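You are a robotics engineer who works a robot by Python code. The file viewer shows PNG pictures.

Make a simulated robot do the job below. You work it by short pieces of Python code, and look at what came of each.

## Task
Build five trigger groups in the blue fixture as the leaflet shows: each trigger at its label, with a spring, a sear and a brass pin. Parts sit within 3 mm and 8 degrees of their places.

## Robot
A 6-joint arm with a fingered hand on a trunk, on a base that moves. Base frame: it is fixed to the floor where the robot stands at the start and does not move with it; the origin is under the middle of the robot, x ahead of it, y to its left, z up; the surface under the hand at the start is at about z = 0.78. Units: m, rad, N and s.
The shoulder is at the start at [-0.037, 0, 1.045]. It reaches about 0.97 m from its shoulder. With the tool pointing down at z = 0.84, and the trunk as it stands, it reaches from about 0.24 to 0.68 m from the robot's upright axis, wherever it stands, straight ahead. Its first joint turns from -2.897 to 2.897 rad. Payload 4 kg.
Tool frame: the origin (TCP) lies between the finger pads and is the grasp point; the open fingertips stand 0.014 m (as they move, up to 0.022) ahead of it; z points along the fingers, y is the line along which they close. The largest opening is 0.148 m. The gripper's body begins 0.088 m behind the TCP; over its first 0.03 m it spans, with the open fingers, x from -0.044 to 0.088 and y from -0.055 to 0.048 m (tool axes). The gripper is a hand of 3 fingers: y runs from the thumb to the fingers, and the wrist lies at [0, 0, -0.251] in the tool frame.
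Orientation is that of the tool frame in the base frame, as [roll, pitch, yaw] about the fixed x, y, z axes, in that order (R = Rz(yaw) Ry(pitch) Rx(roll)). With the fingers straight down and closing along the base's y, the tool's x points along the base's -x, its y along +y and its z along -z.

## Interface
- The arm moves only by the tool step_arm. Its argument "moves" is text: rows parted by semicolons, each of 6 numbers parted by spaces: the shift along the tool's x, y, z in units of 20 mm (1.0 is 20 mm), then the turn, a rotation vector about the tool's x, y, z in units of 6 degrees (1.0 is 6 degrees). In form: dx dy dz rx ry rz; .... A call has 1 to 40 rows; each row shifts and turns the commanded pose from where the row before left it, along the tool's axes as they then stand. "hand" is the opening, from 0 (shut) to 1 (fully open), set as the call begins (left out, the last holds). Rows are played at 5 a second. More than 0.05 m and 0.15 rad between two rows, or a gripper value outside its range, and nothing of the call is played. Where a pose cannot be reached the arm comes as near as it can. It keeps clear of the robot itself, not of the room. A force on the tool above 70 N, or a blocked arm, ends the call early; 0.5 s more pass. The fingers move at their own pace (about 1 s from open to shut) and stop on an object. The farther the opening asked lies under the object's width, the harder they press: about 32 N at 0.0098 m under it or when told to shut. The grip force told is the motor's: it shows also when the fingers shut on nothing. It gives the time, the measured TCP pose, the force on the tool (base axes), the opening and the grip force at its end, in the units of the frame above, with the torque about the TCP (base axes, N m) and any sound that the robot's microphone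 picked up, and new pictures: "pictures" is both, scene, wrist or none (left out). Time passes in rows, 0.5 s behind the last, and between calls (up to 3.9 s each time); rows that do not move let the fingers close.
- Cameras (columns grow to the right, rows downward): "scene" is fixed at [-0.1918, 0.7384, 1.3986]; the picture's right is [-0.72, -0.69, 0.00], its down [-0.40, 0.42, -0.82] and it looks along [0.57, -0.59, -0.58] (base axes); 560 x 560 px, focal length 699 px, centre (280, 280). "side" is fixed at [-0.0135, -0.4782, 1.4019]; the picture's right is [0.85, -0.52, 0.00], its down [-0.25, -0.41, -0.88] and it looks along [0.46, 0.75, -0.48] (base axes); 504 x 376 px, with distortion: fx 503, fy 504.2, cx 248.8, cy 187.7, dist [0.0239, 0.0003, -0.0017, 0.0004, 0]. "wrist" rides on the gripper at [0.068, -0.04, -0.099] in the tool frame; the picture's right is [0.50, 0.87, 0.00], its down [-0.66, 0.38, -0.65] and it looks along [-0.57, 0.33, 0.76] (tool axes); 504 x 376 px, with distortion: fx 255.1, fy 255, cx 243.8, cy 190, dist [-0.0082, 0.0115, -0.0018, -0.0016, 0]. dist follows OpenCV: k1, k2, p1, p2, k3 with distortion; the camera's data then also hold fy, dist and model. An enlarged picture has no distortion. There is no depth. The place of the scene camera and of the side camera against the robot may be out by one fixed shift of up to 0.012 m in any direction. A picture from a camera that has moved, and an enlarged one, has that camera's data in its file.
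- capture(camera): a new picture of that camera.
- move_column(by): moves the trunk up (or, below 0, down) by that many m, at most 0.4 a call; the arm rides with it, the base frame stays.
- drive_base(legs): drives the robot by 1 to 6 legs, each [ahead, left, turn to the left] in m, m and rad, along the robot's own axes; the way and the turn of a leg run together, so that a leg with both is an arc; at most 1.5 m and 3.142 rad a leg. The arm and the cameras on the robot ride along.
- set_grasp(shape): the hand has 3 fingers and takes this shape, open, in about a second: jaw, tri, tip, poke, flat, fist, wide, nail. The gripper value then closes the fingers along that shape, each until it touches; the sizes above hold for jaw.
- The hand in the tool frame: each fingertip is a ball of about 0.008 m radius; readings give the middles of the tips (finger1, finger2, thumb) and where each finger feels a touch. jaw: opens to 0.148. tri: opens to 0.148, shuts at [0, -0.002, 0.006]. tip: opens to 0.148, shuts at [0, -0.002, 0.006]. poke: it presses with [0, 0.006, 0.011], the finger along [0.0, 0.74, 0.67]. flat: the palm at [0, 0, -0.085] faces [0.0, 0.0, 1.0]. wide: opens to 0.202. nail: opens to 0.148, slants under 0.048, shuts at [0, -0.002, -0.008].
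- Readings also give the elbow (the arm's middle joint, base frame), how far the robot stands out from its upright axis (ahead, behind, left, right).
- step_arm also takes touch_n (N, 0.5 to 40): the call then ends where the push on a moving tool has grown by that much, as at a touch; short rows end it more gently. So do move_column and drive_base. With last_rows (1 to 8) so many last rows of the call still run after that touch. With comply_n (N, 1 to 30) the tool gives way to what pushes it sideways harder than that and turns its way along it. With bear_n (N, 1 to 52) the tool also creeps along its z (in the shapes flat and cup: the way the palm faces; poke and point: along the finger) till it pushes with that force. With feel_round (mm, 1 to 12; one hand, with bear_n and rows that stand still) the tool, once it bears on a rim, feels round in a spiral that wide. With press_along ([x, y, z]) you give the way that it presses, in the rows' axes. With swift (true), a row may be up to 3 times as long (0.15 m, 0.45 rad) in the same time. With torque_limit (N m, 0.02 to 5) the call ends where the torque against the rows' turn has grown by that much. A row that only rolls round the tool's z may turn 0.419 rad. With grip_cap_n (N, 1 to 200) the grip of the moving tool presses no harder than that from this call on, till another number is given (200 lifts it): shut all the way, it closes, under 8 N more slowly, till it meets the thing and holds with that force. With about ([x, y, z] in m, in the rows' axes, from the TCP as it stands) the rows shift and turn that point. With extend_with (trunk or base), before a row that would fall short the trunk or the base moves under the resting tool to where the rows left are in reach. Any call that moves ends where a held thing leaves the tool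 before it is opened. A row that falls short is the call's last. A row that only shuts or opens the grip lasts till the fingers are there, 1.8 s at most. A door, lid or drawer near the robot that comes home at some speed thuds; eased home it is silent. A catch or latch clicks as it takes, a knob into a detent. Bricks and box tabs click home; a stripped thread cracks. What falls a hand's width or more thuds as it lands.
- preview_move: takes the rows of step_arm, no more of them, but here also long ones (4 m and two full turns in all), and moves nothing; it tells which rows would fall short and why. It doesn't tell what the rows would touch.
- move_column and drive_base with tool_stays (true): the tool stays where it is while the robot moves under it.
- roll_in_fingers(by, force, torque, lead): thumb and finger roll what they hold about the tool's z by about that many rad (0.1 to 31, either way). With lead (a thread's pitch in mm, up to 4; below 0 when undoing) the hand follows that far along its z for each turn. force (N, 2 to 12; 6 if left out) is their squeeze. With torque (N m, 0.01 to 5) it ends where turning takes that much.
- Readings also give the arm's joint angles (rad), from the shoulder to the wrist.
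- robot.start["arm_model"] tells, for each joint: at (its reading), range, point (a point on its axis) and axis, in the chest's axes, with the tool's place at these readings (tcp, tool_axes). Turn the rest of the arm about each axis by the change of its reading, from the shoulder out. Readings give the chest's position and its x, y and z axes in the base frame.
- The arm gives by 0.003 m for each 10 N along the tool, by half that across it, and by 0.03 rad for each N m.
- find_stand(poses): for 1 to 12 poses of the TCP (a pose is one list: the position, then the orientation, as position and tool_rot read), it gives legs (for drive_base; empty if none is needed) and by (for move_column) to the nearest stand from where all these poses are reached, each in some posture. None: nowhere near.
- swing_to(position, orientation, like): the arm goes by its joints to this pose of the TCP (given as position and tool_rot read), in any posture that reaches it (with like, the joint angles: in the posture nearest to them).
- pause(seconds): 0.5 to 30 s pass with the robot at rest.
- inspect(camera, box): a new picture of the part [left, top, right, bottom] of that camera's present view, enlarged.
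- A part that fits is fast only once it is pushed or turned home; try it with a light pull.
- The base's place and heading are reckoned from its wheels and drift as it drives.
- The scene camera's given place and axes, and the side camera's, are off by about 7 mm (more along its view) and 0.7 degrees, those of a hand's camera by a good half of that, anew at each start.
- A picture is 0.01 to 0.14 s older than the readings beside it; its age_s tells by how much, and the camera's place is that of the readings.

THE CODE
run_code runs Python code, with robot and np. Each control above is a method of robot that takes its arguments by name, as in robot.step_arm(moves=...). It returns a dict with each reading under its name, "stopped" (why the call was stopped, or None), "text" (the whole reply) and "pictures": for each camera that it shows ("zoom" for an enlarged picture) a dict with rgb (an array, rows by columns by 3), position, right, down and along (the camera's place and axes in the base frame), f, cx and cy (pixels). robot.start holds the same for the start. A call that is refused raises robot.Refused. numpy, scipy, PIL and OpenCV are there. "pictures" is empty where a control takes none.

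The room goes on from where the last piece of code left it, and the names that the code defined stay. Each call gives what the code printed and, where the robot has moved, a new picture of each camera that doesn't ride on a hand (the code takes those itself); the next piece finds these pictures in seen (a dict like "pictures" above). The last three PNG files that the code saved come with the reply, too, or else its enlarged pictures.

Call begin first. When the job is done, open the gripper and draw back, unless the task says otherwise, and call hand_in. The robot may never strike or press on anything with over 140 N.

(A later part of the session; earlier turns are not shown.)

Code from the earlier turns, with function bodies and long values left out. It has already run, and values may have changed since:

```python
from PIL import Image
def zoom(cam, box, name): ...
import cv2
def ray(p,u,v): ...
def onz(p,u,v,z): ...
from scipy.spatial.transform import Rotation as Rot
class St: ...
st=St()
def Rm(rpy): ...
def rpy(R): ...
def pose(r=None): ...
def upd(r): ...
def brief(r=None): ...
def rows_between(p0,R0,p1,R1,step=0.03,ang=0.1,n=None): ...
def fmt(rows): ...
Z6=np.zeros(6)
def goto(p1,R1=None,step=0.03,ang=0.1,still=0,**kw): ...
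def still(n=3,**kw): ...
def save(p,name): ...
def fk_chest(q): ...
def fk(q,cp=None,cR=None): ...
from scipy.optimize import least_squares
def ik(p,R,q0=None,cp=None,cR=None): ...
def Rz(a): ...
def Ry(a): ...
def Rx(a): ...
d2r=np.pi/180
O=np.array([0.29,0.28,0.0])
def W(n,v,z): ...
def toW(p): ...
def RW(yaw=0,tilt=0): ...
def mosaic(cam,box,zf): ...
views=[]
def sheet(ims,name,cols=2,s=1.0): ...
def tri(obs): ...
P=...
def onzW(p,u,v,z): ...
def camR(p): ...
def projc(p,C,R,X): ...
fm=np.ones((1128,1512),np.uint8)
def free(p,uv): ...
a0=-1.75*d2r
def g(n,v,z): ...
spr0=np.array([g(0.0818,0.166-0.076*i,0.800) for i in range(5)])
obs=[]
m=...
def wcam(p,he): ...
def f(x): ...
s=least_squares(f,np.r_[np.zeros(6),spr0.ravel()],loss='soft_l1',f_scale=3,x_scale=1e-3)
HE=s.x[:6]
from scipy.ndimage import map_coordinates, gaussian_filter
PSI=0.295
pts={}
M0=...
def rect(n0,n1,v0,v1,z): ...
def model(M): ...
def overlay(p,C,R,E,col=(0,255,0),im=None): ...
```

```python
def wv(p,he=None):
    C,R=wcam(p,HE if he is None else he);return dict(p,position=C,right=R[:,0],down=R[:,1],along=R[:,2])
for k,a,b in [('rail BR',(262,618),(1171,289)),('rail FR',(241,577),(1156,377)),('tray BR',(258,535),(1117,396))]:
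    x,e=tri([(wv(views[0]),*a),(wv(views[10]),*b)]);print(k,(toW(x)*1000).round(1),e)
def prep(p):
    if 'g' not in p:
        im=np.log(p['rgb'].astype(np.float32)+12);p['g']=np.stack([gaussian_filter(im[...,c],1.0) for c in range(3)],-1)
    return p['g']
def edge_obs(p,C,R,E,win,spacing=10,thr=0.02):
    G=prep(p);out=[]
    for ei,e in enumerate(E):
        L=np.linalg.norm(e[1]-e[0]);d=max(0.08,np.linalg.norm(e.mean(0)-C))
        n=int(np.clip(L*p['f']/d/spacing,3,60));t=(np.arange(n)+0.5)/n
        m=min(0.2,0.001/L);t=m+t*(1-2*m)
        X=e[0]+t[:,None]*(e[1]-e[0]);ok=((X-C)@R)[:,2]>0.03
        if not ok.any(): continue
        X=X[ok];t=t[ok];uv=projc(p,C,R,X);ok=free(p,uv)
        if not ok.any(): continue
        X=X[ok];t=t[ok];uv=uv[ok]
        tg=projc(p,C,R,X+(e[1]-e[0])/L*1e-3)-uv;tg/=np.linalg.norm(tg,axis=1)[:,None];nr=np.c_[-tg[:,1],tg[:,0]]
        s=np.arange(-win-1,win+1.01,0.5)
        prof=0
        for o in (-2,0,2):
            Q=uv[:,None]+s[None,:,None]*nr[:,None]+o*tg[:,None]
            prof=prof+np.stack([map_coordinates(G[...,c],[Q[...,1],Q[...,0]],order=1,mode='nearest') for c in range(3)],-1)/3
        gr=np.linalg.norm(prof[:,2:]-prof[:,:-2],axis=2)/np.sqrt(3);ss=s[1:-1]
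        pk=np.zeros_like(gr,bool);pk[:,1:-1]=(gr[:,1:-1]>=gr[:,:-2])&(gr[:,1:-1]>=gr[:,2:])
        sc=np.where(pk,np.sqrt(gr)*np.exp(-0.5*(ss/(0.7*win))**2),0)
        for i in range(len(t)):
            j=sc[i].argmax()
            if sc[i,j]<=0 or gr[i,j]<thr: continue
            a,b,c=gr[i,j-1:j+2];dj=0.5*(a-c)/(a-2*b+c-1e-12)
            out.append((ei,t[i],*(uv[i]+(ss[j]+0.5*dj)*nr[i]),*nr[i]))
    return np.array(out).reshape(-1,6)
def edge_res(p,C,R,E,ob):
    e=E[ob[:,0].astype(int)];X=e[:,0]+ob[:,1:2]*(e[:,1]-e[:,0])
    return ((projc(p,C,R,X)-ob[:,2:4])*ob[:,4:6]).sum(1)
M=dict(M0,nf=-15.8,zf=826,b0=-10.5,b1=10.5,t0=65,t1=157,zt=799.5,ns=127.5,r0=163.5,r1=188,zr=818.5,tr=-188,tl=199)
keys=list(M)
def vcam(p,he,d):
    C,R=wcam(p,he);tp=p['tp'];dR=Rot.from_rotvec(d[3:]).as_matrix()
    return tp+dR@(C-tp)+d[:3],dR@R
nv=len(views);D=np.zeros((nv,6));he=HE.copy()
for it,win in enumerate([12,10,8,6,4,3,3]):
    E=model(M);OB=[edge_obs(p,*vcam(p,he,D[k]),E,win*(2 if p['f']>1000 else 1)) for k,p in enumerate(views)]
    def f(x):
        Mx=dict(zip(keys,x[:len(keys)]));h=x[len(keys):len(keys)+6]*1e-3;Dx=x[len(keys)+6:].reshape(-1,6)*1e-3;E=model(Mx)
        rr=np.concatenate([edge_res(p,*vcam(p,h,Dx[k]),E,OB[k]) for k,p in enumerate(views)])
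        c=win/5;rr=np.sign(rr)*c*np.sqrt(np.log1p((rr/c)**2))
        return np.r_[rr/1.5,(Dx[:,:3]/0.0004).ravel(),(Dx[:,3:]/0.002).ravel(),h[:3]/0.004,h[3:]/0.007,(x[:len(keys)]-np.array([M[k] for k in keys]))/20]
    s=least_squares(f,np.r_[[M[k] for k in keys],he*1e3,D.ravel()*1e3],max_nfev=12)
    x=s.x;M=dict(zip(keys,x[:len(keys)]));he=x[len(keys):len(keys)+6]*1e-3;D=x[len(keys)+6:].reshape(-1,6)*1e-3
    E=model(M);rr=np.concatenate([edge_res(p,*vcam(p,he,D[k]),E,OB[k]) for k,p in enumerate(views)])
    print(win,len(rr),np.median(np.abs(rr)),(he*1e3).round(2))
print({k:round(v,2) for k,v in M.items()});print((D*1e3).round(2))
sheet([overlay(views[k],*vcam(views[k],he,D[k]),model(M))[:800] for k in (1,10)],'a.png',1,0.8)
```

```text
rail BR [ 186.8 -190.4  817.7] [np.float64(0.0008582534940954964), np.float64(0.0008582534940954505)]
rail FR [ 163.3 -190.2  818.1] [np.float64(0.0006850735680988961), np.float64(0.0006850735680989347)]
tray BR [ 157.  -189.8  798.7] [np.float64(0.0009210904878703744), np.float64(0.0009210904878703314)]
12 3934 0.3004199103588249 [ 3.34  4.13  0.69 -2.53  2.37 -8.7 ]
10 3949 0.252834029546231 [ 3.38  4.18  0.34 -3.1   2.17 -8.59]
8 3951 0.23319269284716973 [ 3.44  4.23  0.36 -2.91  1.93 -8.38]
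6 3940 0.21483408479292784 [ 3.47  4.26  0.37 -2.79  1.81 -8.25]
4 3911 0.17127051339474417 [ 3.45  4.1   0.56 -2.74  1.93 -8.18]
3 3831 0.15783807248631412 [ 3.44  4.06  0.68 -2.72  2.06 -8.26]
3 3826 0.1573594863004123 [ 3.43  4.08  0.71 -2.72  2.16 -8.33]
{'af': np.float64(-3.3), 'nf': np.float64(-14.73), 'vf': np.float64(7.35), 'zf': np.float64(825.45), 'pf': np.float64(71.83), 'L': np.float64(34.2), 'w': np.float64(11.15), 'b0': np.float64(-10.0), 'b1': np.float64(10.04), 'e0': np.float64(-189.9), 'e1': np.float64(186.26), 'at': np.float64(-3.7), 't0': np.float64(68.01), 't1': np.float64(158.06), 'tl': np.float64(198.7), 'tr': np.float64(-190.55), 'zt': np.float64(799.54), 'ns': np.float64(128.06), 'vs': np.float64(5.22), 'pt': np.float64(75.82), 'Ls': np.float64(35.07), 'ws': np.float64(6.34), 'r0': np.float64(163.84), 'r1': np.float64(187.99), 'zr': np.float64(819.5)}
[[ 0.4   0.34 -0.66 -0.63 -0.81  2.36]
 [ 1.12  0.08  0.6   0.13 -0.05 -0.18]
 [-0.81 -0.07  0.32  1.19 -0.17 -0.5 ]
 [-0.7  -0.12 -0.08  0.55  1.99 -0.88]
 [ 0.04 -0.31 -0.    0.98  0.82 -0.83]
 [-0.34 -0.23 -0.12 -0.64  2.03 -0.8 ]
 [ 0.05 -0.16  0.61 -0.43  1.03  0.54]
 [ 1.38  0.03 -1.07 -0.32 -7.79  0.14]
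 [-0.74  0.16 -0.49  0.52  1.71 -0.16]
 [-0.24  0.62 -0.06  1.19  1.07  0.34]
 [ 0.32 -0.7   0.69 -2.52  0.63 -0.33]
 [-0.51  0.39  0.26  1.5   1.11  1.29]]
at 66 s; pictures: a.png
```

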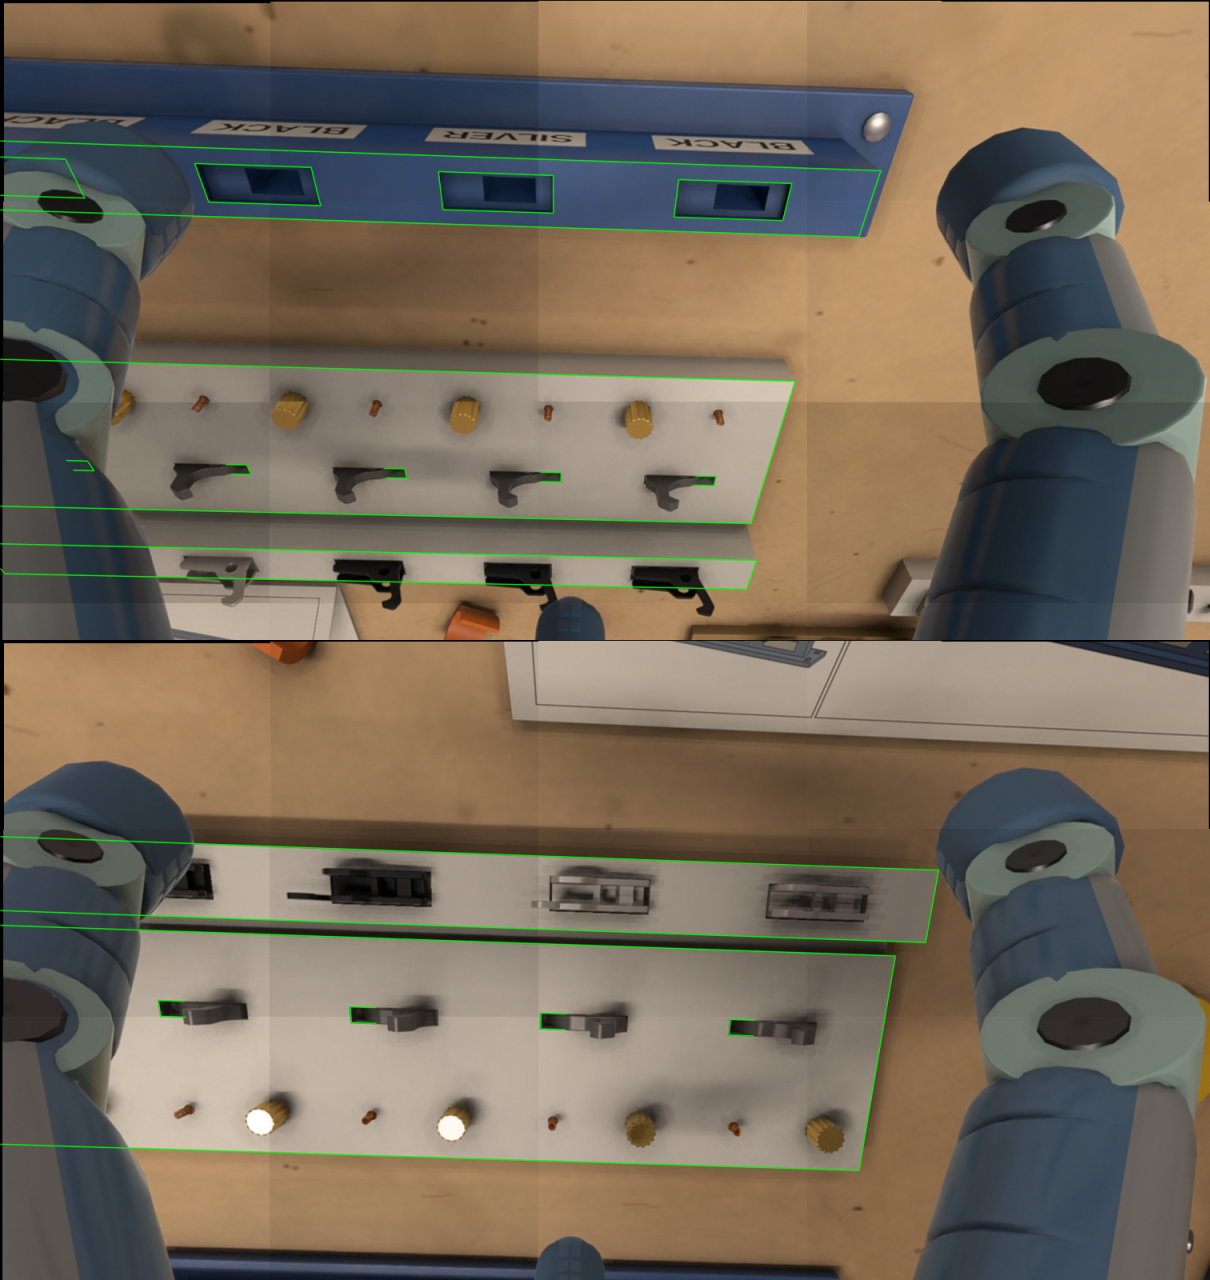

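```python
O=W(*(Rz(-0.0035)@np.array([-0.01473,0.00735,0]))); PSI=0.295-0.0035
M=dict(M);dn,dv=M['nf'],M['vf']
for k in ['nf','t0','t1','ns','r0','r1']: M[k]-=dn
for k in ['vf','tl','tr','vs']: M[k]-=dv
M.update(af=0,at=0,pf=72.0,pt=76.0,e0=-186.5,e1=186.5);D[7]=0
keys=[k for k in M if k not in('pf','pt')]
def ba(wins):
    global M,he,D
    for win in wins:
        E=model(M);OB=[edge_obs(p,*vcam(p,he,D[k]),E,win*(2 if p['f']>1000 else 1)) for k,p in enumerate(views)]
        def f(x):
            Mx=dict(M,**dict(zip(keys,x[:len(keys)])));h=x[len(keys):len(keys)+6]*1e-3;Dx=x[len(keys)+6:].reshape(-1,6)*1e-3;E=model(Mx)
            rr=np.concatenate([edge_res(p,*vcam(p,h,Dx[k]),E,OB[k]) for k,p in enumerate(views)])
            c=win/5;rr=np.sign(rr)*c*np.sqrt(np.log1p((rr/c)**2))
            return np.r_[rr/1.5,(Dx[:,:3]/0.0004).ravel(),(Dx[:,3:]/0.0015).ravel(),h[:3]/0.004,h[3:]/0.007,(x[:len(keys)]-np.array([M[k] for k in keys]))/20]
        x=least_squares(f,np.r_[[M[k] for k in keys],he*1e3,D.ravel()*1e3],max_nfev=12).x
        M=dict(M,**dict(zip(keys,x[:len(keys)])));he=x[len(keys):len(keys)+6]*1e-3;D=x[len(keys)+6:].reshape(-1,6)*1e-3
        E=model(M);rr=[edge_res(p,*vcam(p,he,D[k]),E,OB[k]) for k,p in enumerate(views)]
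    print([(len(r),round(float(np.median(np.abs(r))),2)) for r in rr],(he*1e3).round(2))
ba([8,5,3,3])
print({k:round(float(v),2) for k,v in M.items()});print((D*1e3).round(2))
r=goto(W(0.03,0.0,1.08),RW(-120),still=2,ang=0.14);brief()
SC=mosaic('scene',[20,220,360,520],4);SD=mosaic('side',[95,180,330,335],4)
sheet([overlay(SC,SC['position'],camR(SC),model(M)),overlay(SD,SD['position'],camR(SD),model(M))],'a.png',2,0.55)
```

```text
[(533, 0.14), (398, 0.11), (386, 0.14), (464, 0.14), (306, 0.15), (445, 0.11), (274, 0.16), (292, 0.16), (280, 0.18), (228, 0.17), (240, 0.19), (134, 0.38)] [  3.19   2.5    2.61  -3.76   3.33 -10.42]
{'af': 2.61, 'nf': 0.33, 'vf': -0.23, 'zf': 822.42, 'pf': 72.0, 'L': 34.28, 'w': 11.16, 'b0': -10.01, 'b1': 10.05, 'e0': -187.9, 'e1': 186.66, 'at': 2.39, 't0': 83.26, 't1': 173.54, 'tl': 191.52, 'tr': -198.68, 'zt': 796.56, 'ns': 143.44, 'vs': -2.3, 'pt': 76.0, 'Ls': 35.01, 'ws': 6.37, 'r0': 179.34, 'r1': 203.55, 'zr': 816.55}
[[ 0.41  0.36 -0.73 -0.6  -0.41  2.31]
 [ 0.81  0.14  0.42  0.26  0.51 -0.15]
 [-0.53 -0.26  0.22  0.82  0.19 -0.67]
 [-0.16 -0.5  -0.21 -0.25  0.51 -0.76]
 [ 0.24 -0.46 -0.12 -0.06  0.11 -0.67]
 [-0.26  0.29 -0.27  0.63  0.77 -0.64]
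 [ 0.57  0.2   0.49  0.61 -0.33  0.63]
 [-0.52 -0.68  0.12 -1.53  0.97 -1.07]
 [-0.23  0.42 -0.64  0.67 -0.21  0.02]
 [-0.52  0.78 -0.18  1.36  0.86  0.58]
 [ 0.48 -0.81  0.61 -1.77 -0.14 -0.06]
 [-0.3   0.54  0.29  1.34  0.41  1.62]]
t 69.0 stop None p [0.3059 0.2888 1.0818] rpy [-3.139e+00  1.000e-03  1.341e+00] F [0.2, -1.2, -0.7] w 0.1463 gf 0.1
at 69 s; pictures: scene, side, a.png
```

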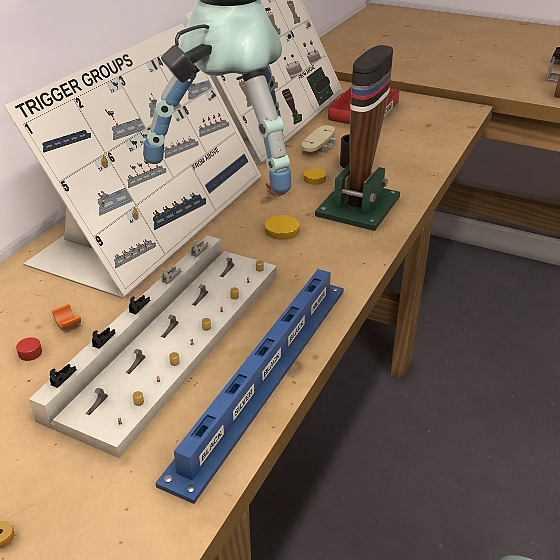

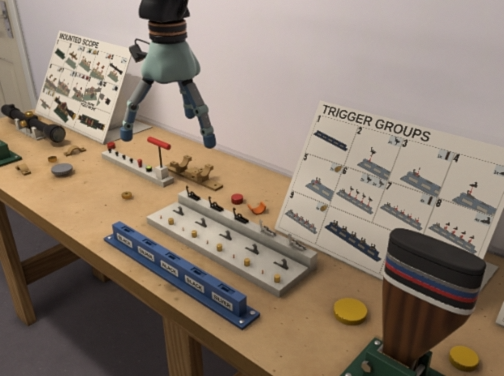

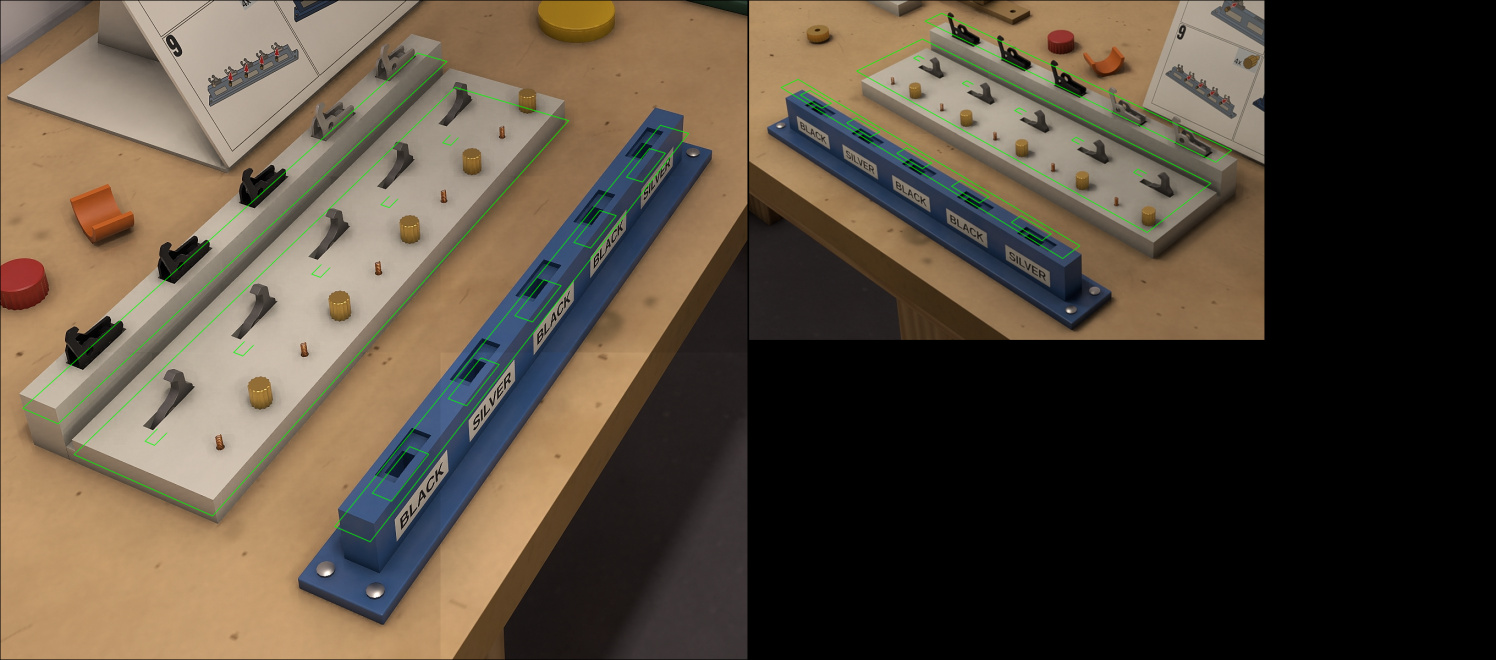

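```python
O=W(*(Rz(0.0025)@np.array([0.00033,-0.00023,0]))); PSI+=0.0025
for k in ['nf','t0','t1','ns','r0','r1']: M[k]-=0.33
for k in ['vf','tl','tr','vs']: M[k]+=0.23
M.update(af=0.11,at=-0.11,e0=-186.7);HE=he.copy()
def Wm(n,v,z): return W(n*1e-3,v*1e-3,z*1e-3)
def mm(p): return toW(p)*1e3
def pnp(p,pairs):
    C0,R0=p['position'],camR(p)
    f=lambda x: np.r_[np.concatenate([projc(p,C0+x[:3]*1e-3,R0@Rot.from_rotvec(x[3:]*1e-3).as_matrix(),Wm(*X))[0]-uv for X,uv in pairs]),x/10]
    s=least_squares(f,np.zeros(6),loss='soft_l1');print(s.x.round(1),s.fun.round(1))
    return C0+s.x[:3]*1e-3,R0@Rot.from_rotvec(s.x[3:]*1e-3).as_matrix()
def refine(p,C0,R0,E,wins,pri=(0.01,0.02),centre=None,verbose=False):
    x=np.zeros(6);ce=E.reshape(-1,3).mean(0) if centre is None else centre
    def cam(x):
        dR=Rot.from_rotvec(x[3:]*1e-3).as_matrix();return ce+dR@(C0-ce)+x[:3]*1e-3,dR@R0
    for win in wins:
        ob=edge_obs(p,*cam(x),E,win)
        def f(x):
            rr=edge_res(p,*cam(x),E,ob);c=win/5
            return np.r_[np.sign(rr)*c*np.sqrt(np.log1p((rr/c)**2))/1.5,x[:3]*1e-3/pri[0],x[3:]*1e-3/pri[1]]
        s=least_squares(f,x,max_nfev=20);x=s.x
    rr=edge_res(p,*cam(x),E,ob)
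    info=dict(n=len(rr),med=float(np.median(np.abs(rr))),inl=float(np.mean(np.abs(rr)<0.8)),x=x.round(2),sd=np.sqrt(np.diag(np.linalg.inv(s.jac.T@s.jac))).round(2))
    if verbose: print(info)
    return (*cam(x),info)
zf,zt,zr=M['zf'],M['zt'],M['zr']
a=lambda u,v:np.array([u,v])/0.55;b=lambda u,v:np.array([u-748,v])/0.55
C,R=pnp(SC,[((-10,186.7,zf),a(372,524)),((10,186.7,zf),a(339,509)),((-10,-186.7,zf),a(683,117)),((10,-186.7,zf),a(655,108)),((M['t0'],M['tl'],zt),a(213,501)),((M['t0'],M['tr'],zt),a(565,100)),((M['r1'],M['tl'],zr),a(20,394)),((M['r1'],M['tr'],zr),a(414,34))])
CAM={}
CAM['scene']=refine(SC,C,R,model(M),[6,4,3,3],verbose=True)[:2]
C,R=pnp(SD,[((-10,186.7,zf),b(786,97)),((-10,-186.7,zf),b(1066,263)),((10,-186.7,zf),b(1081,254)),((M['t0'],M['tl'],zt),b(862,81)),((M['t0'],M['tr'],zt),b(1153,243)),((M['r1'],M['tr'],zr),b(1236,163))])
CAM['side']=refine(SD,C,R,model(M),[6,4,3,3],verbose=True)[:2]
print(CAM['scene'][0]-SC['position'],CAM['side'][0]-SD['position'],mm(CAM['scene'][0]),mm(CAM['side'][0]))
sheet([overlay(SC,*CAM['scene'],model(M)),cv2.resize(overlay(SD,*CAM['side'],model(M)),None,fx=1.4,fy=1.4)],'a.png',2,0.55)
```

```text
[  6.3   4.2  -1.2 -11.5  10.    4.7] [ 0.3  0.9 -4.5  1.1  1.6 -2.9  1.2 -1.   0.1 -2.1 -2.   4.   1.2 -1.
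 -4.5  2.1  0.6  0.4 -0.1 -1.2  1.   0.5]
{'n': 604, 'med': 0.18244380580356132, 'inl': 0.9751655629139073, 'x': array([ 3.45, -2.25, -4.74, -0.56, -4.69, -2.72]), 'sd': array([0.24, 0.17, 0.27, 0.46, 0.62, 0.37])}
[ -7.5  -5.7 -10.3  23.1  -2.   -9.1] [ 0.7 -1.3 -0.5  6.1  3.5  0.1 -0.5  1.  -2.8 -0.3  0.3 -1.3 -0.7 -0.6
 -1.   2.3 -0.2 -0.9]
{'n': 531, 'med': 0.10948093797836636, 'inl': 0.9529190207156308, 'x': array([  1.46,   3.29,  -2.91, -10.15,  22.06,  -5.47]), 'sd': array([0.33, 0.63, 0.51, 0.95, 0.74, 0.91])}
[ 0.00817822  0.00375087 -0.00869828] [0.00263681 0.00552757 0.00267106] [-304.99480911  572.41177828 1389.9017232 ] [-491.75062884 -640.22417053 1404.57105659]
at 69 s; pictures: a.png
```

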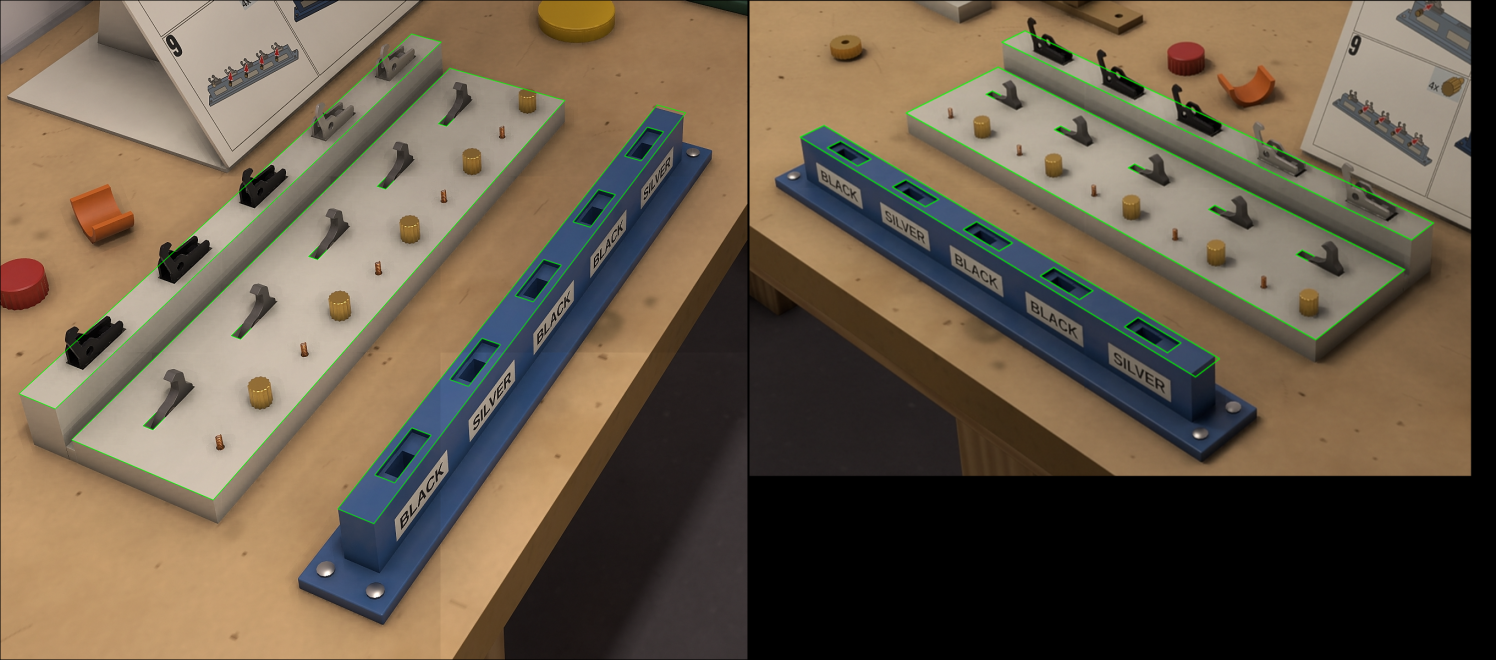

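```python
p0=views[0];CT=p0['tR'].T@(wcam(p0,HE)[0]-p0['tp']);RT=p0['tR'].T@wcam(p0,HE)[1]
CT=np.mean([p['tR'].T@(wcam(p,HE)[0]-p['tp']) for p in views],0);RT=Rot.from_matrix([p['tR'].T@wcam(p,HE)[1] for p in views]).mean().as_matrix()
print(CT,RT)
EM=model(M);EM=np.delete(EM,22,0)
def loc(box=(84,0,420,235),zf=3,E=None,verbose=False):
    p=mosaic('wrist',box,zf);tp,tR=pose()
    C,R,info=refine(p,tp+tR@CT,tR@RT,EM if E is None else E,[7,4,3,3],pri=(0.0007,0.002),centre=tp,verbose=verbose)
    p['C'],p['R']=C,R;p['vR']=R@RT.T;p['vp']=C-p['vR']@CT;p['info']=info
    return p
def rv(R,Rref): return (Rz(PSI).T@Rot.from_matrix(R@Rref.T).as_rotvec()*1e3)
r=goto(Wm(20,0,885),RW(-30),still=2,ang=0.14);brief()
def rel(d,n=1,stl=2,**kw):
    R=pose()[1];dd=R.T@Rz(PSI)@np.array(d)*1e-3/n
    return upd(robot.step_arm(moves=fmt([np.r_[dd/0.02,0,0,0]]*n+[Z6]*stl),**kw))
cum=np.zeros(3)
for d in [(0,0,0),(0,0,0),(0.3,0,0),(0.3,0,0),(-0.3,0,0),(0,0.3,0),(0,0.3,0),(0,-0.3,0),(0,0,0.3),(0,0,-0.6),(0,10,0),(0,-10,0),(10,0,0),(-10,0,0),(0,0,10),(0,0,-10)]:
    rel(d);cum+=d;p=loc()
    print(d,'read',(mm(pose()[0])-cum).round(2),'vis',(mm(p['vp'])-cum).round(2),rv(pose()[1],RW(-30)).round(1),rv(p['vR'],RW(-30)).round(1),round(p['info']['inl'],2))
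```

```text
[ 0.06701522 -0.03475108 -0.0977924 ] [[ 0.50837395 -0.64803473 -0.56710397]
 [ 0.86112535  0.38590187  0.33097261]
 [ 0.00436474 -0.65660546  0.7542216 ]]
t 71.9 stop None p [0.2922 0.291  0.8844] rpy [ 3.141 -0.007  2.913] F [1.1, -0.1, 0.4] w 0.1463 gf 0.1
(0, 0, 0) read [ 19.62   2.54 884.4 ] vis [ 18.45   2.61 884.93] [ 4.   5.8 -1. ] [ 4.7  4.3 -0.7] 1.0
(0, 0, 0) read [ 19.65   2.64 884.4 ] vis [ 18.46   2.62 884.95] [ 4.   5.8 -1. ] [ 4.7  4.3 -0.7] 1.0
(0.3, 0, 0) read [ 20.1    1.68 884.5 ] vis [ 18.61   2.84 884.4 ] [ 4.   5.8 -1. ] [ 4.9  4.6 -0.6] 1.0
(0.3, 0, 0) read [ 19.8    1.68 884.5 ] vis [ 18.27   2.78 884.41] [ 4.   5.8 -1. ] [ 4.9  4.6 -0.6] 1.0
(-0.3, 0, 0) read [ 20.1    1.68 884.5 ] vis [ 18.57   2.78 884.41] [ 4.   5.8 -1. ] [ 4.9  4.6 -0.6] 1.0
(0, 0.3, 0) read [ 20.1    1.38 884.5 ] vis [ 18.58   2.48 884.42] [ 4.   5.8 -1. ] [ 4.9  4.6 -0.6] 1.0
(0, 0.3, 0) read [ 20.1    1.08 884.5 ] vis [ 18.58   2.18 884.42] [ 4.   5.8 -1. ] [ 4.9  4.6 -0.7] 1.0
(0, -0.3, 0) read [ 20.1    1.38 884.5 ] vis [ 18.57   2.48 884.41] [ 4.   5.8 -1. ] [ 4.9  4.6 -0.7] 1.0
(0, 0, 0.3) read [ 20.1    1.38 884.2 ] vis [ 18.56   2.47 884.11] [ 4.   5.8 -1. ] [ 4.9  4.6 -0.6] 1.0
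(0, 0, -0.6) read [ 19.76   2.32 883.6 ] vis [ 18.59   2.46 883.59] [ 6.2  5.6 -1. ] [ 5.3  4.8 -0.5] 1.0
(0, 10, 0) read [ 18.68   2.57 882.7 ] vis [ 18.8    2.8  883.42] [ 2.9  1.8 -2. ] [ 4.1  3.4 -1. ] 1.0
(0, -10, 0) read [ 19.89   3.11 884.5 ] vis [ 18.95   3.33 883.62] [3.5 4.9 0. ] [ 5.   4.7 -0.5] 1.0
(10, 0, 0) read [ 18.06   2.83 884.4 ] vis [ 18.36   3.36 883.86] [3.5 4.9 0. ] [ 4.7  4.8 -0.6] 1.0
(-10, 0, 0) read [ 18.05   2.21 883.5 ] vis [ 19.     3.2  884.22] [ 5.2  3.9 -1. ] [ 5.1  3.4 -0.5] 1.0
(0, 0, 10) read [ 19.33   4.01 885.  ] vis [ 18.31   4.11 884.35] [ 5.2  3.9 -1. ] [ 5.   4.  -0.6] 1.0
(0, 0, -10) read [ 17.26   2.34 884.6 ] vis [ 18.02   2.78 884.43] [ 5.2  3.9 -1. ] [ 5.3  4.  -0.5] 1.0
at 83 s; pictures: scene, side, 348_zoom.png, 349_zoom.png, 350_zoom.png
```

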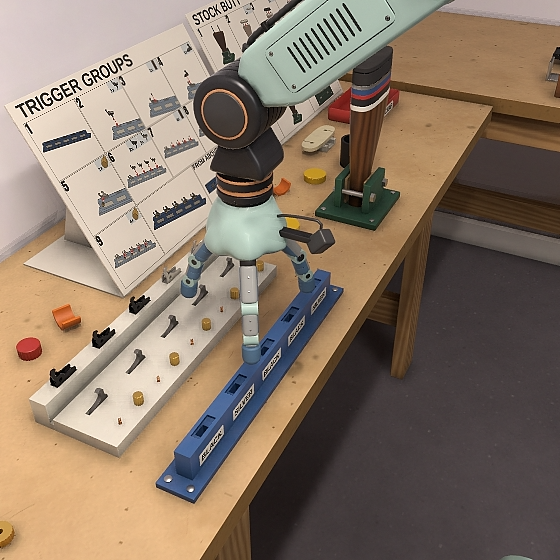

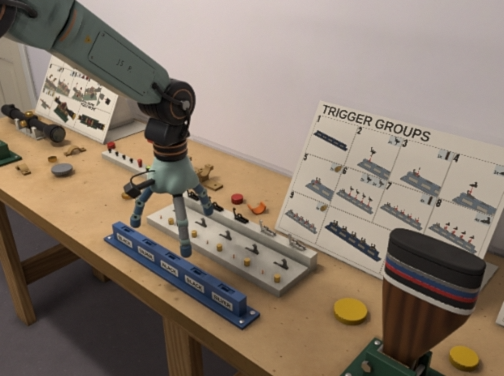

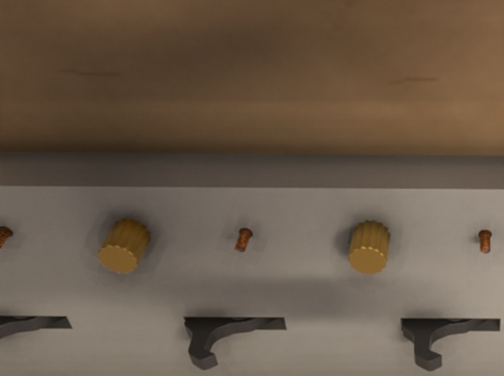

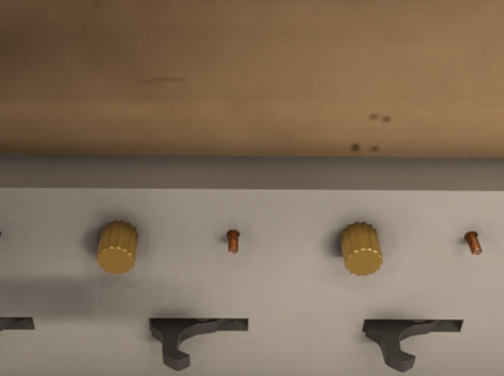

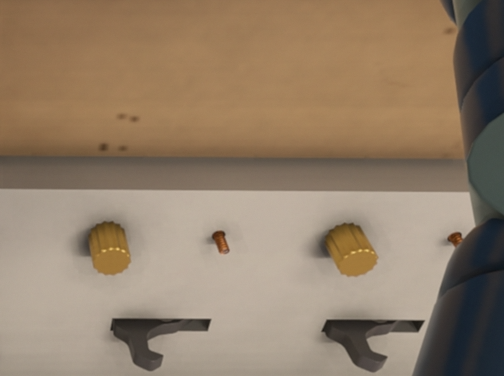

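```python
def tiny(): Image.fromarray(np.zeros((8,8,3),np.uint8)).save('t.png')
def locq(): return loc(box=(118,20,370,208),zf=2)
p=locq();b=mm(p['vp']);cum=np.zeros(3);print(p['info'])
for ax in (1,0,2):
    out=[]
    for sg in [1]*7+[-1]*9+[1]*2:
        d=np.zeros(3);d[ax]=0.3*sg;rel(d,stl=1);cum+=d;p=locq();out.append(np.r_[cum[ax],mm(p['vp'])-b])
    print(ax);print(np.array(out).T.round(2))
tiny()
```

```text
{'n': 123, 'med': 0.10942131968619964, 'inl': 1.0, 'x': array([ 0.51,  0.58,  0.01,  0.22, -0.13,  0.34]), 'sd': array([0.14, 0.19, 0.33, 1.74, 1.65, 1.16])}
1
[[ 0.3   0.6   0.9   1.2   1.5   1.8   2.1   1.8   1.5   1.2   0.9   0.6
   0.3  -0.   -0.3  -0.6  -0.3  -0.  ]
 [ 0.05  1.02  0.48  0.46  0.46  0.9   0.98  0.95  1.39  1.41  0.41  1.06
   1.02  1.02  0.48  0.49  0.48  0.96]
 [-0.03  0.46  1.3   1.36  1.36  2.68  2.66  2.7   1.79  1.78  1.35  0.28
   0.48  0.47 -0.96 -0.91 -0.91  0.55]
 [ 0.01 -1.09 -1.13 -1.14 -1.17 -1.35 -1.06 -1.2  -1.08 -1.08 -0.95 -1.32
  -1.41 -1.39 -0.92 -0.95 -0.98 -1.2 ]]
0
[[ 0.3   0.6   0.9   1.2   1.5   1.8   2.1   1.8   1.5   1.2   0.9   0.6
   0.3  -0.   -0.3  -0.6  -0.3  -0.  ]
 [ 0.95  2.43  2.34  2.33  3.25  3.16  3.14  3.14  3.14  2.11  2.27  1.32
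   1.38  0.54  0.48 -0.03 -0.02  1.02]
 [ 0.52  0.    0.01  0.02  0.58  0.57  0.57  0.56  0.56  0.08  0.09 -0.47
  -0.46 -0.62 -1.08  0.09  0.07  0.5 ]
 [-1.17 -1.25 -1.21 -1.27 -1.03 -1.07 -1.05 -1.05 -1.05 -0.05 -0.1   0.02
  -0.04  0.1  -0.88 -0.95 -0.97 -1.46]]
2
[[ 0.3   0.6   0.9   1.2   1.5   1.8   2.1   1.8   1.5   1.2   0.9   0.6
   0.3  -0.   -0.3  -0.6  -0.3  -0.  ]
 [ 0.83  0.84  0.82  0.82  0.84  0.87  0.85  0.86  0.84  0.53  0.54  0.54
   0.46  0.4   0.18  0.23  0.22  0.22]
 [ 0.41  0.4   0.4   0.4   0.45  0.46  0.46  0.46 -0.63 -0.32 -0.33 -0.35
  -0.55 -0.44 -0.09 -0.03 -0.03 -0.03]
 [ 0.27  0.24  0.22  0.23  1.01  0.91  0.9   0.89  0.15 -0.02 -0.02 -0.03
  -0.34 -0.64 -0.9  -0.83 -0.87 -0.88]]
at 111 s; pictures: scene, side, t.png
```

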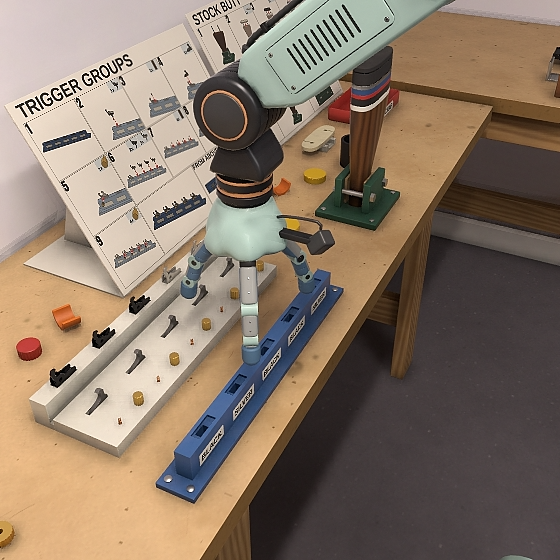

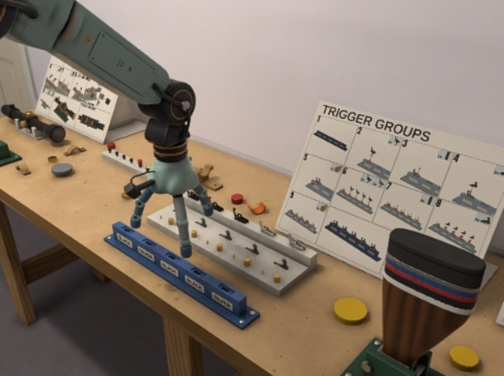

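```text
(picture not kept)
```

```python
def trial(name,fn,n=6,up=None):
    out=[]
    p=locq();a=mm(p['vp']);ra=rv(p['vR'],RW(-30));t0=st.r['clock']
    for i in range(n):
        fn();p=locq();out.append(np.r_[mm(p['vp'])-a,rv(p['vR'],RW(-30))-ra])
    print(name,'time',st.r['clock']-t0);print(np.array(out).T.round(2))
rel((0,0,12))
trial('plain 1.5',lambda:rel((0,0,-1.5),stl=0),8)
rel((0,0,12))
trial('touch 1.5',lambda:rel((0,0,-1.5),stl=0,touch_n=3),8)
rel((0,0,12))
trial('comply 1.5',lambda:rel((0,0,-1.5),stl=0,comply_n=3),8)
rel((0,0,25))
trial('bear',lambda:still(1,bear_n=1),3)
tiny()
```

```text
plain 1.5 time 4.099999999999994
[[-4.000e-02 -1.000e-01 -1.200e-01 -7.000e-02 -5.000e-02 -3.000e-02
   5.000e-02  3.000e-02]
 [ 9.000e-02 -0.000e+00 -1.000e-02 -4.000e-02  6.000e-02 -1.800e-01
   8.000e-02 -5.000e-02]
 [-1.480e+00 -3.160e+00 -4.600e+00 -6.730e+00 -8.140e+00 -9.170e+00
  -1.059e+01 -1.267e+01]
 [ 1.400e-01  4.800e-01  4.500e-01  7.700e-01  1.050e+00  2.240e+00
   1.560e+00  1.880e+00]
 [ 1.830e+00  6.400e-01  1.720e+00  1.580e+00  5.700e-01  2.200e+00
   2.410e+00  1.460e+00]
 [ 3.900e-01  2.600e-01  2.500e-01  4.100e-01  9.100e-01  1.170e+00
   1.110e+00  9.400e-01]]
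touch 1.5 time 4.700000000000003
[[  0.81   0.84   0.76   0.67   0.61   4.51   0.8    0.83]
 [  0.39   0.52   0.54   0.39   0.71   1.09   0.69   0.63]
 [ -1.2   -3.41  -4.48  -5.19  -6.5   -7.17 -10.19 -11.76]
 [  0.13  -0.1   -0.23   0.23  -2.41  -2.92  -2.14  -1.91]
 [ -1.07  -1.17  -1.68  -1.03  -3.15  -4.55  -1.34  -0.97]
 [  0.03  -0.11  -0.17  -0.06  -0.92  -0.53  -1.08  -1.08]]
comply 1.5 time 4.700000000000003
[[  0.09   0.03   0.04   0.07  -0.02   0.15   0.12   0.21]
 [  0.     0.    -0.02   0.05  -0.03   0.02   0.23   0.06]
 [ -1.47  -2.35  -4.08  -6.22  -6.9   -9.   -10.1  -11.95]
 [  0.35   0.34   0.55   0.27   0.48   0.29  -0.98  -0.36]
 [  1.7    2.05  -0.91  -0.57   0.68  -0.91   1.85   1.47]
 [  0.47   0.38   0.34   0.29   0.54   0.42  -0.25  -0.2 ]]
bear time 1.5000000000000142
[[ 0.12  0.1   0.19]
 [ 0.11  0.3   0.38]
 [-0.02 -1.26 -0.8 ]
 [ 0.04 -1.25 -2.15]
 [-0.01 -0.1  -0.46]
 [ 0.07 -0.83 -0.83]]
at 129 s; pictures: scene, side, t.png
```

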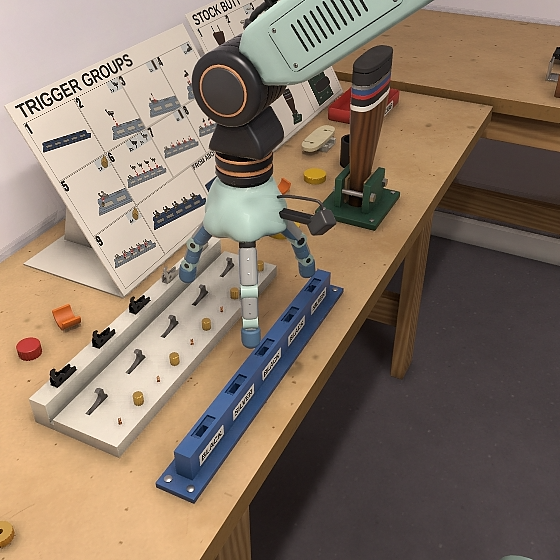

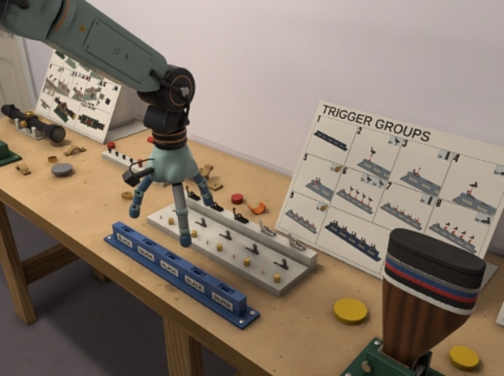

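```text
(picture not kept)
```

```python
np.set_printoptions(suppress=True,linewidth=160)
def ortho(p,C,R,axis,val,ra,rb,s=20,grid=5,gain=1.0,gamma=1.0,marks=None):
    # axis 'n': horizontal = v (left is +), vertical = z ; 'z': horizontal v, vertical n ; 'v': horizontal n, vertical z
    w=int(abs(ra[1]-ra[0])*s);h=int((rb[1]-rb[0])*s)
    sg=1 if axis=='v' else -1
    a0=ra[0] if sg>0 else ra[1]
    A=a0+sg*(np.arange(w))/s;B=rb[1]-(np.arange(h))/s
    AA,BB=np.meshgrid(A,B);K=np.full_like(AA,val)
    X={'n':(K,AA,BB),'z':(BB,AA,K),'v':(AA,K,BB)}[axis]
    X=np.stack(X,-1).reshape(-1,3)*1e-3@Rz(PSI).T+O
    uv=projc(p,C,R,X).reshape(h,w,2).astype(np.float32)
    im=cv2.remap(p['rgb'],uv[...,0],uv[...,1],cv2.INTER_CUBIC)
    im=(np.clip((im/255.*gain),0,1)**gamma*255).astype(np.uint8)
    if grid:
        for x in np.arange(np.ceil(ra[0]),ra[1]):
            u=int(round(sg*(x-a0)*s));big=x%grid==0
            cv2.line(im,(u,0),(u,10 if big else 4),(255,255,0),1)
            if big:
                cv2.putText(im,'%d'%x,(u-10,22),0,0.4,(255,255,0),1,cv2.LINE_AA)
                for y in np.arange(np.ceil(rb[0]/grid)*grid,rb[1],grid): cv2.drawMarker(im,(u,int(round((rb[1]-y)*s))),(0,255,255),cv2.MARKER_CROSS,5,1)
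        for y in np.arange(np.ceil(rb[0]),rb[1]):
            v=int(round((rb[1]-y)*s));big=y%grid==0
            cv2.line(im,(0,v),(10 if big else 4,v),(255,255,0),1)
            if big: cv2.putText(im,'%d'%y,(12,v+4),0,0.4,(255,255,0),1,cv2.LINE_AA)
    if marks:
        for (a,b),(c,d) in marks: cv2.line(im,(int(round(sg*(a-a0)*s*16)),int(round((rb[1]-b)*s*16))),(int(round(sg*(c-a0)*s*16)),int(round((rb[1]-d)*s*16))),(0,255,0),1,cv2.LINE_AA,4)
    return im
def detail(L,X,half=(42,31)):
    # 6x wrist picture round the world point X (mm), with the pose found in L
    uv=projc(dict(f=255.1,cx=243.8,cy=190.),L['C'],L['R'],Wm(*X))[0]
    l=np.clip(uv[0]-half[0],0,504-2*half[0]);t=np.clip(uv[1]-half[1],0,376-2*half[1])
    p=mosaic('wrist',[l,t,l+2*half[0],t+2*half[1]],6);p['C'],p['R']=L['C'],L['R'];return p
print({k:round(float(v),2) for k,v in M.items()})
NR=(M['r0']+M['r1'])/2
r=goto(Wm(150,-78,885),RW(-30,22),still=2);brief();print(r['joint angles'])
L=loc(verbose=True);print(mm(L['vp']))
dT=detail(L,(NR-5,-78,825),(60,45));dS=detail(L,(M['ns']-2.5,-78,803),(60,45))
a=ortho(dT,dT['C'],dT['R'],'n',NR-5.2,(-100,-48),(810,842),s=18)
b=ortho(dS,dS['C'],dS['R'],'n',M['ns']-2.6,(-102,-50),(790,820),s=18,gamma=0.7)
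sheet([a,b],'a.png',1)
```

```text
{'af': 0.11, 'nf': -0.0, 'vf': 0.0, 'zf': 822.42, 'pf': 72.0, 'L': 34.28, 'w': 11.16, 'b0': -10.01, 'b1': 10.05, 'e0': -186.7, 'e1': 186.66, 'at': -0.11, 't0': 82.93, 't1': 173.21, 'tl': 191.75, 'tr': -198.45, 'zt': 796.56, 'ns': 143.11, 'vs': -2.07, 'pt': 76.0, 'Ls': 35.01, 'ws': 6.37, 'r0': 179.01, 'r1': 203.22, 'zr': 816.55}
t 131.1 stop None p [0.4395 0.2496 0.8855] rpy [2.943 0.332 2.882] F [-0.2, 0.6, -0.8] w 0.1463 gf 0.1
[0.134, 0.543, 0.0, 1.511, 0.129, 0.527, -1.26]
{'n': 131, 'med': 0.24640878738858069, 'inl': 0.9465648854961832, 'x': array([-1.5 ,  0.42, -0.85,  0.89,  0.76,  0.1 ]), 'sd': array([0.2 , 0.18, 0.2 , 1.39, 1.7 , 1.3 ])}
[147.34124279 -78.74013225 884.6516918 ]
at 131 s; pictures: scene, side, a.png
```

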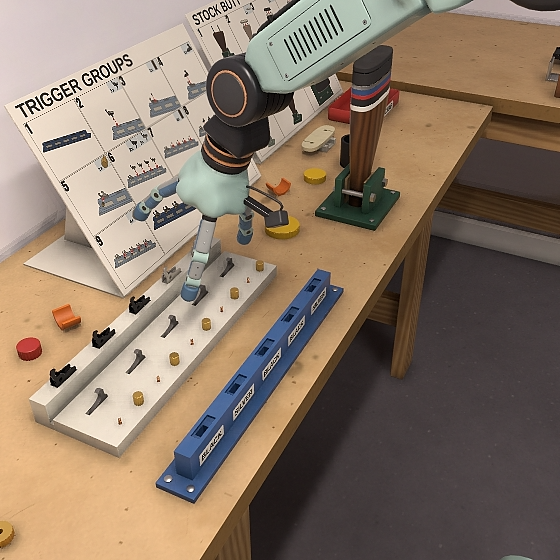

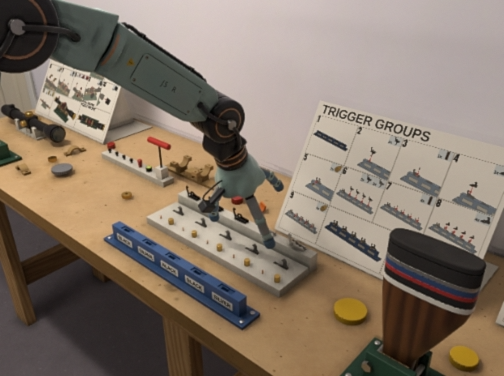

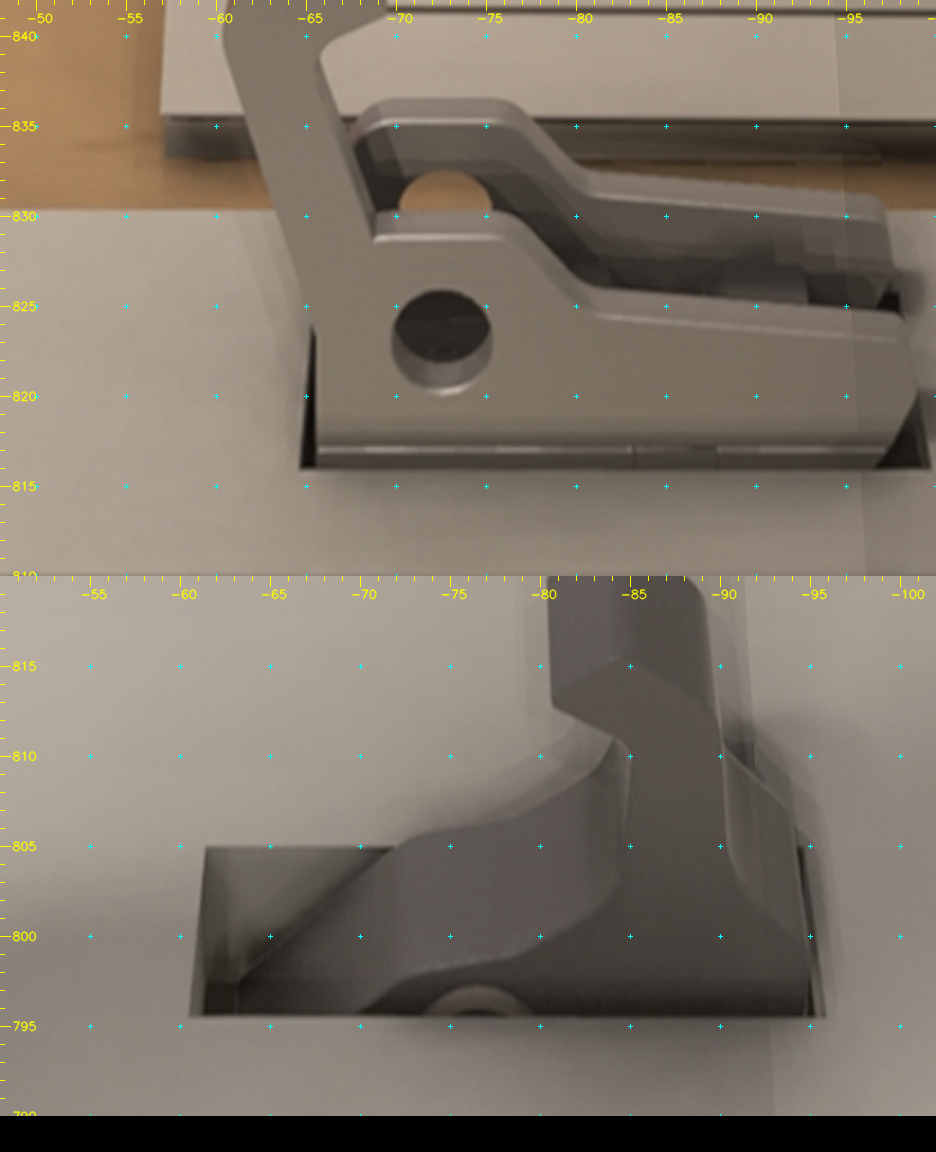

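```python
p=views[11];C,R=vcam(p,he,D[11])
C,R,info=refine(p,C,R,EM,[6,4,4],pri=(0.0007,0.002),centre=p['tp'],verbose=True);print(mm(C))
a=ortho(p,C,R,'z',823.5,(-104,-56),(181,201),s=20)
b=ortho(p,C,R,'z',M['zr'],(-104,-56),(181,201),s=20,gamma=0.7)
c=ortho(p,C,R,'z',M['zt'],(-104,-56),(135,151),s=20,gamma=0.7)
sheet([a,b,c],'a.png',1)
r=goto(Wm(75,-78,880),RW(-30,22),still=2);brief()
L=loc(verbose=True);print(mm(L['vp']))
dP=detail(L,(101,-80,800),(80,31))
a=ortho(dP,dP['C'],dP['R'],'n',101,(-115,-55),(788,820),s=16)
Image.fromarray(a).save('b.png')
```

```text
{'n': 134, 'med': 0.31801639106906454, 'inl': 0.7761194029850746, 'x': array([-0.04, -0.  ,  0.1 ,  0.39, -0.47,  0.16]), 'sd': array([0.13, 0.21, 0.23, 1.64, 1.52, 0.49])}
[ 205.52081872  -80.4110634  1015.06595564]
t 132.3 stop None p [0.3678 0.2304 0.8785] rpy [2.939 0.339 2.872] F [0.3, -0.6, -0.6] w 0.1463 gf 0.1
{'n': 202, 'med': 0.1470433027561951, 'inl': 0.9257425742574258, 'x': array([-1.31, -0.25, -0.47,  0.55,  1.15,  0.26]), 'sd': array([0.16, 0.23, 0.23, 0.92, 1.39, 1.23])}
[ 73.14756683 -77.03433363 878.02784604]
at 132 s; pictures: scene, side, a.png, b.png
```

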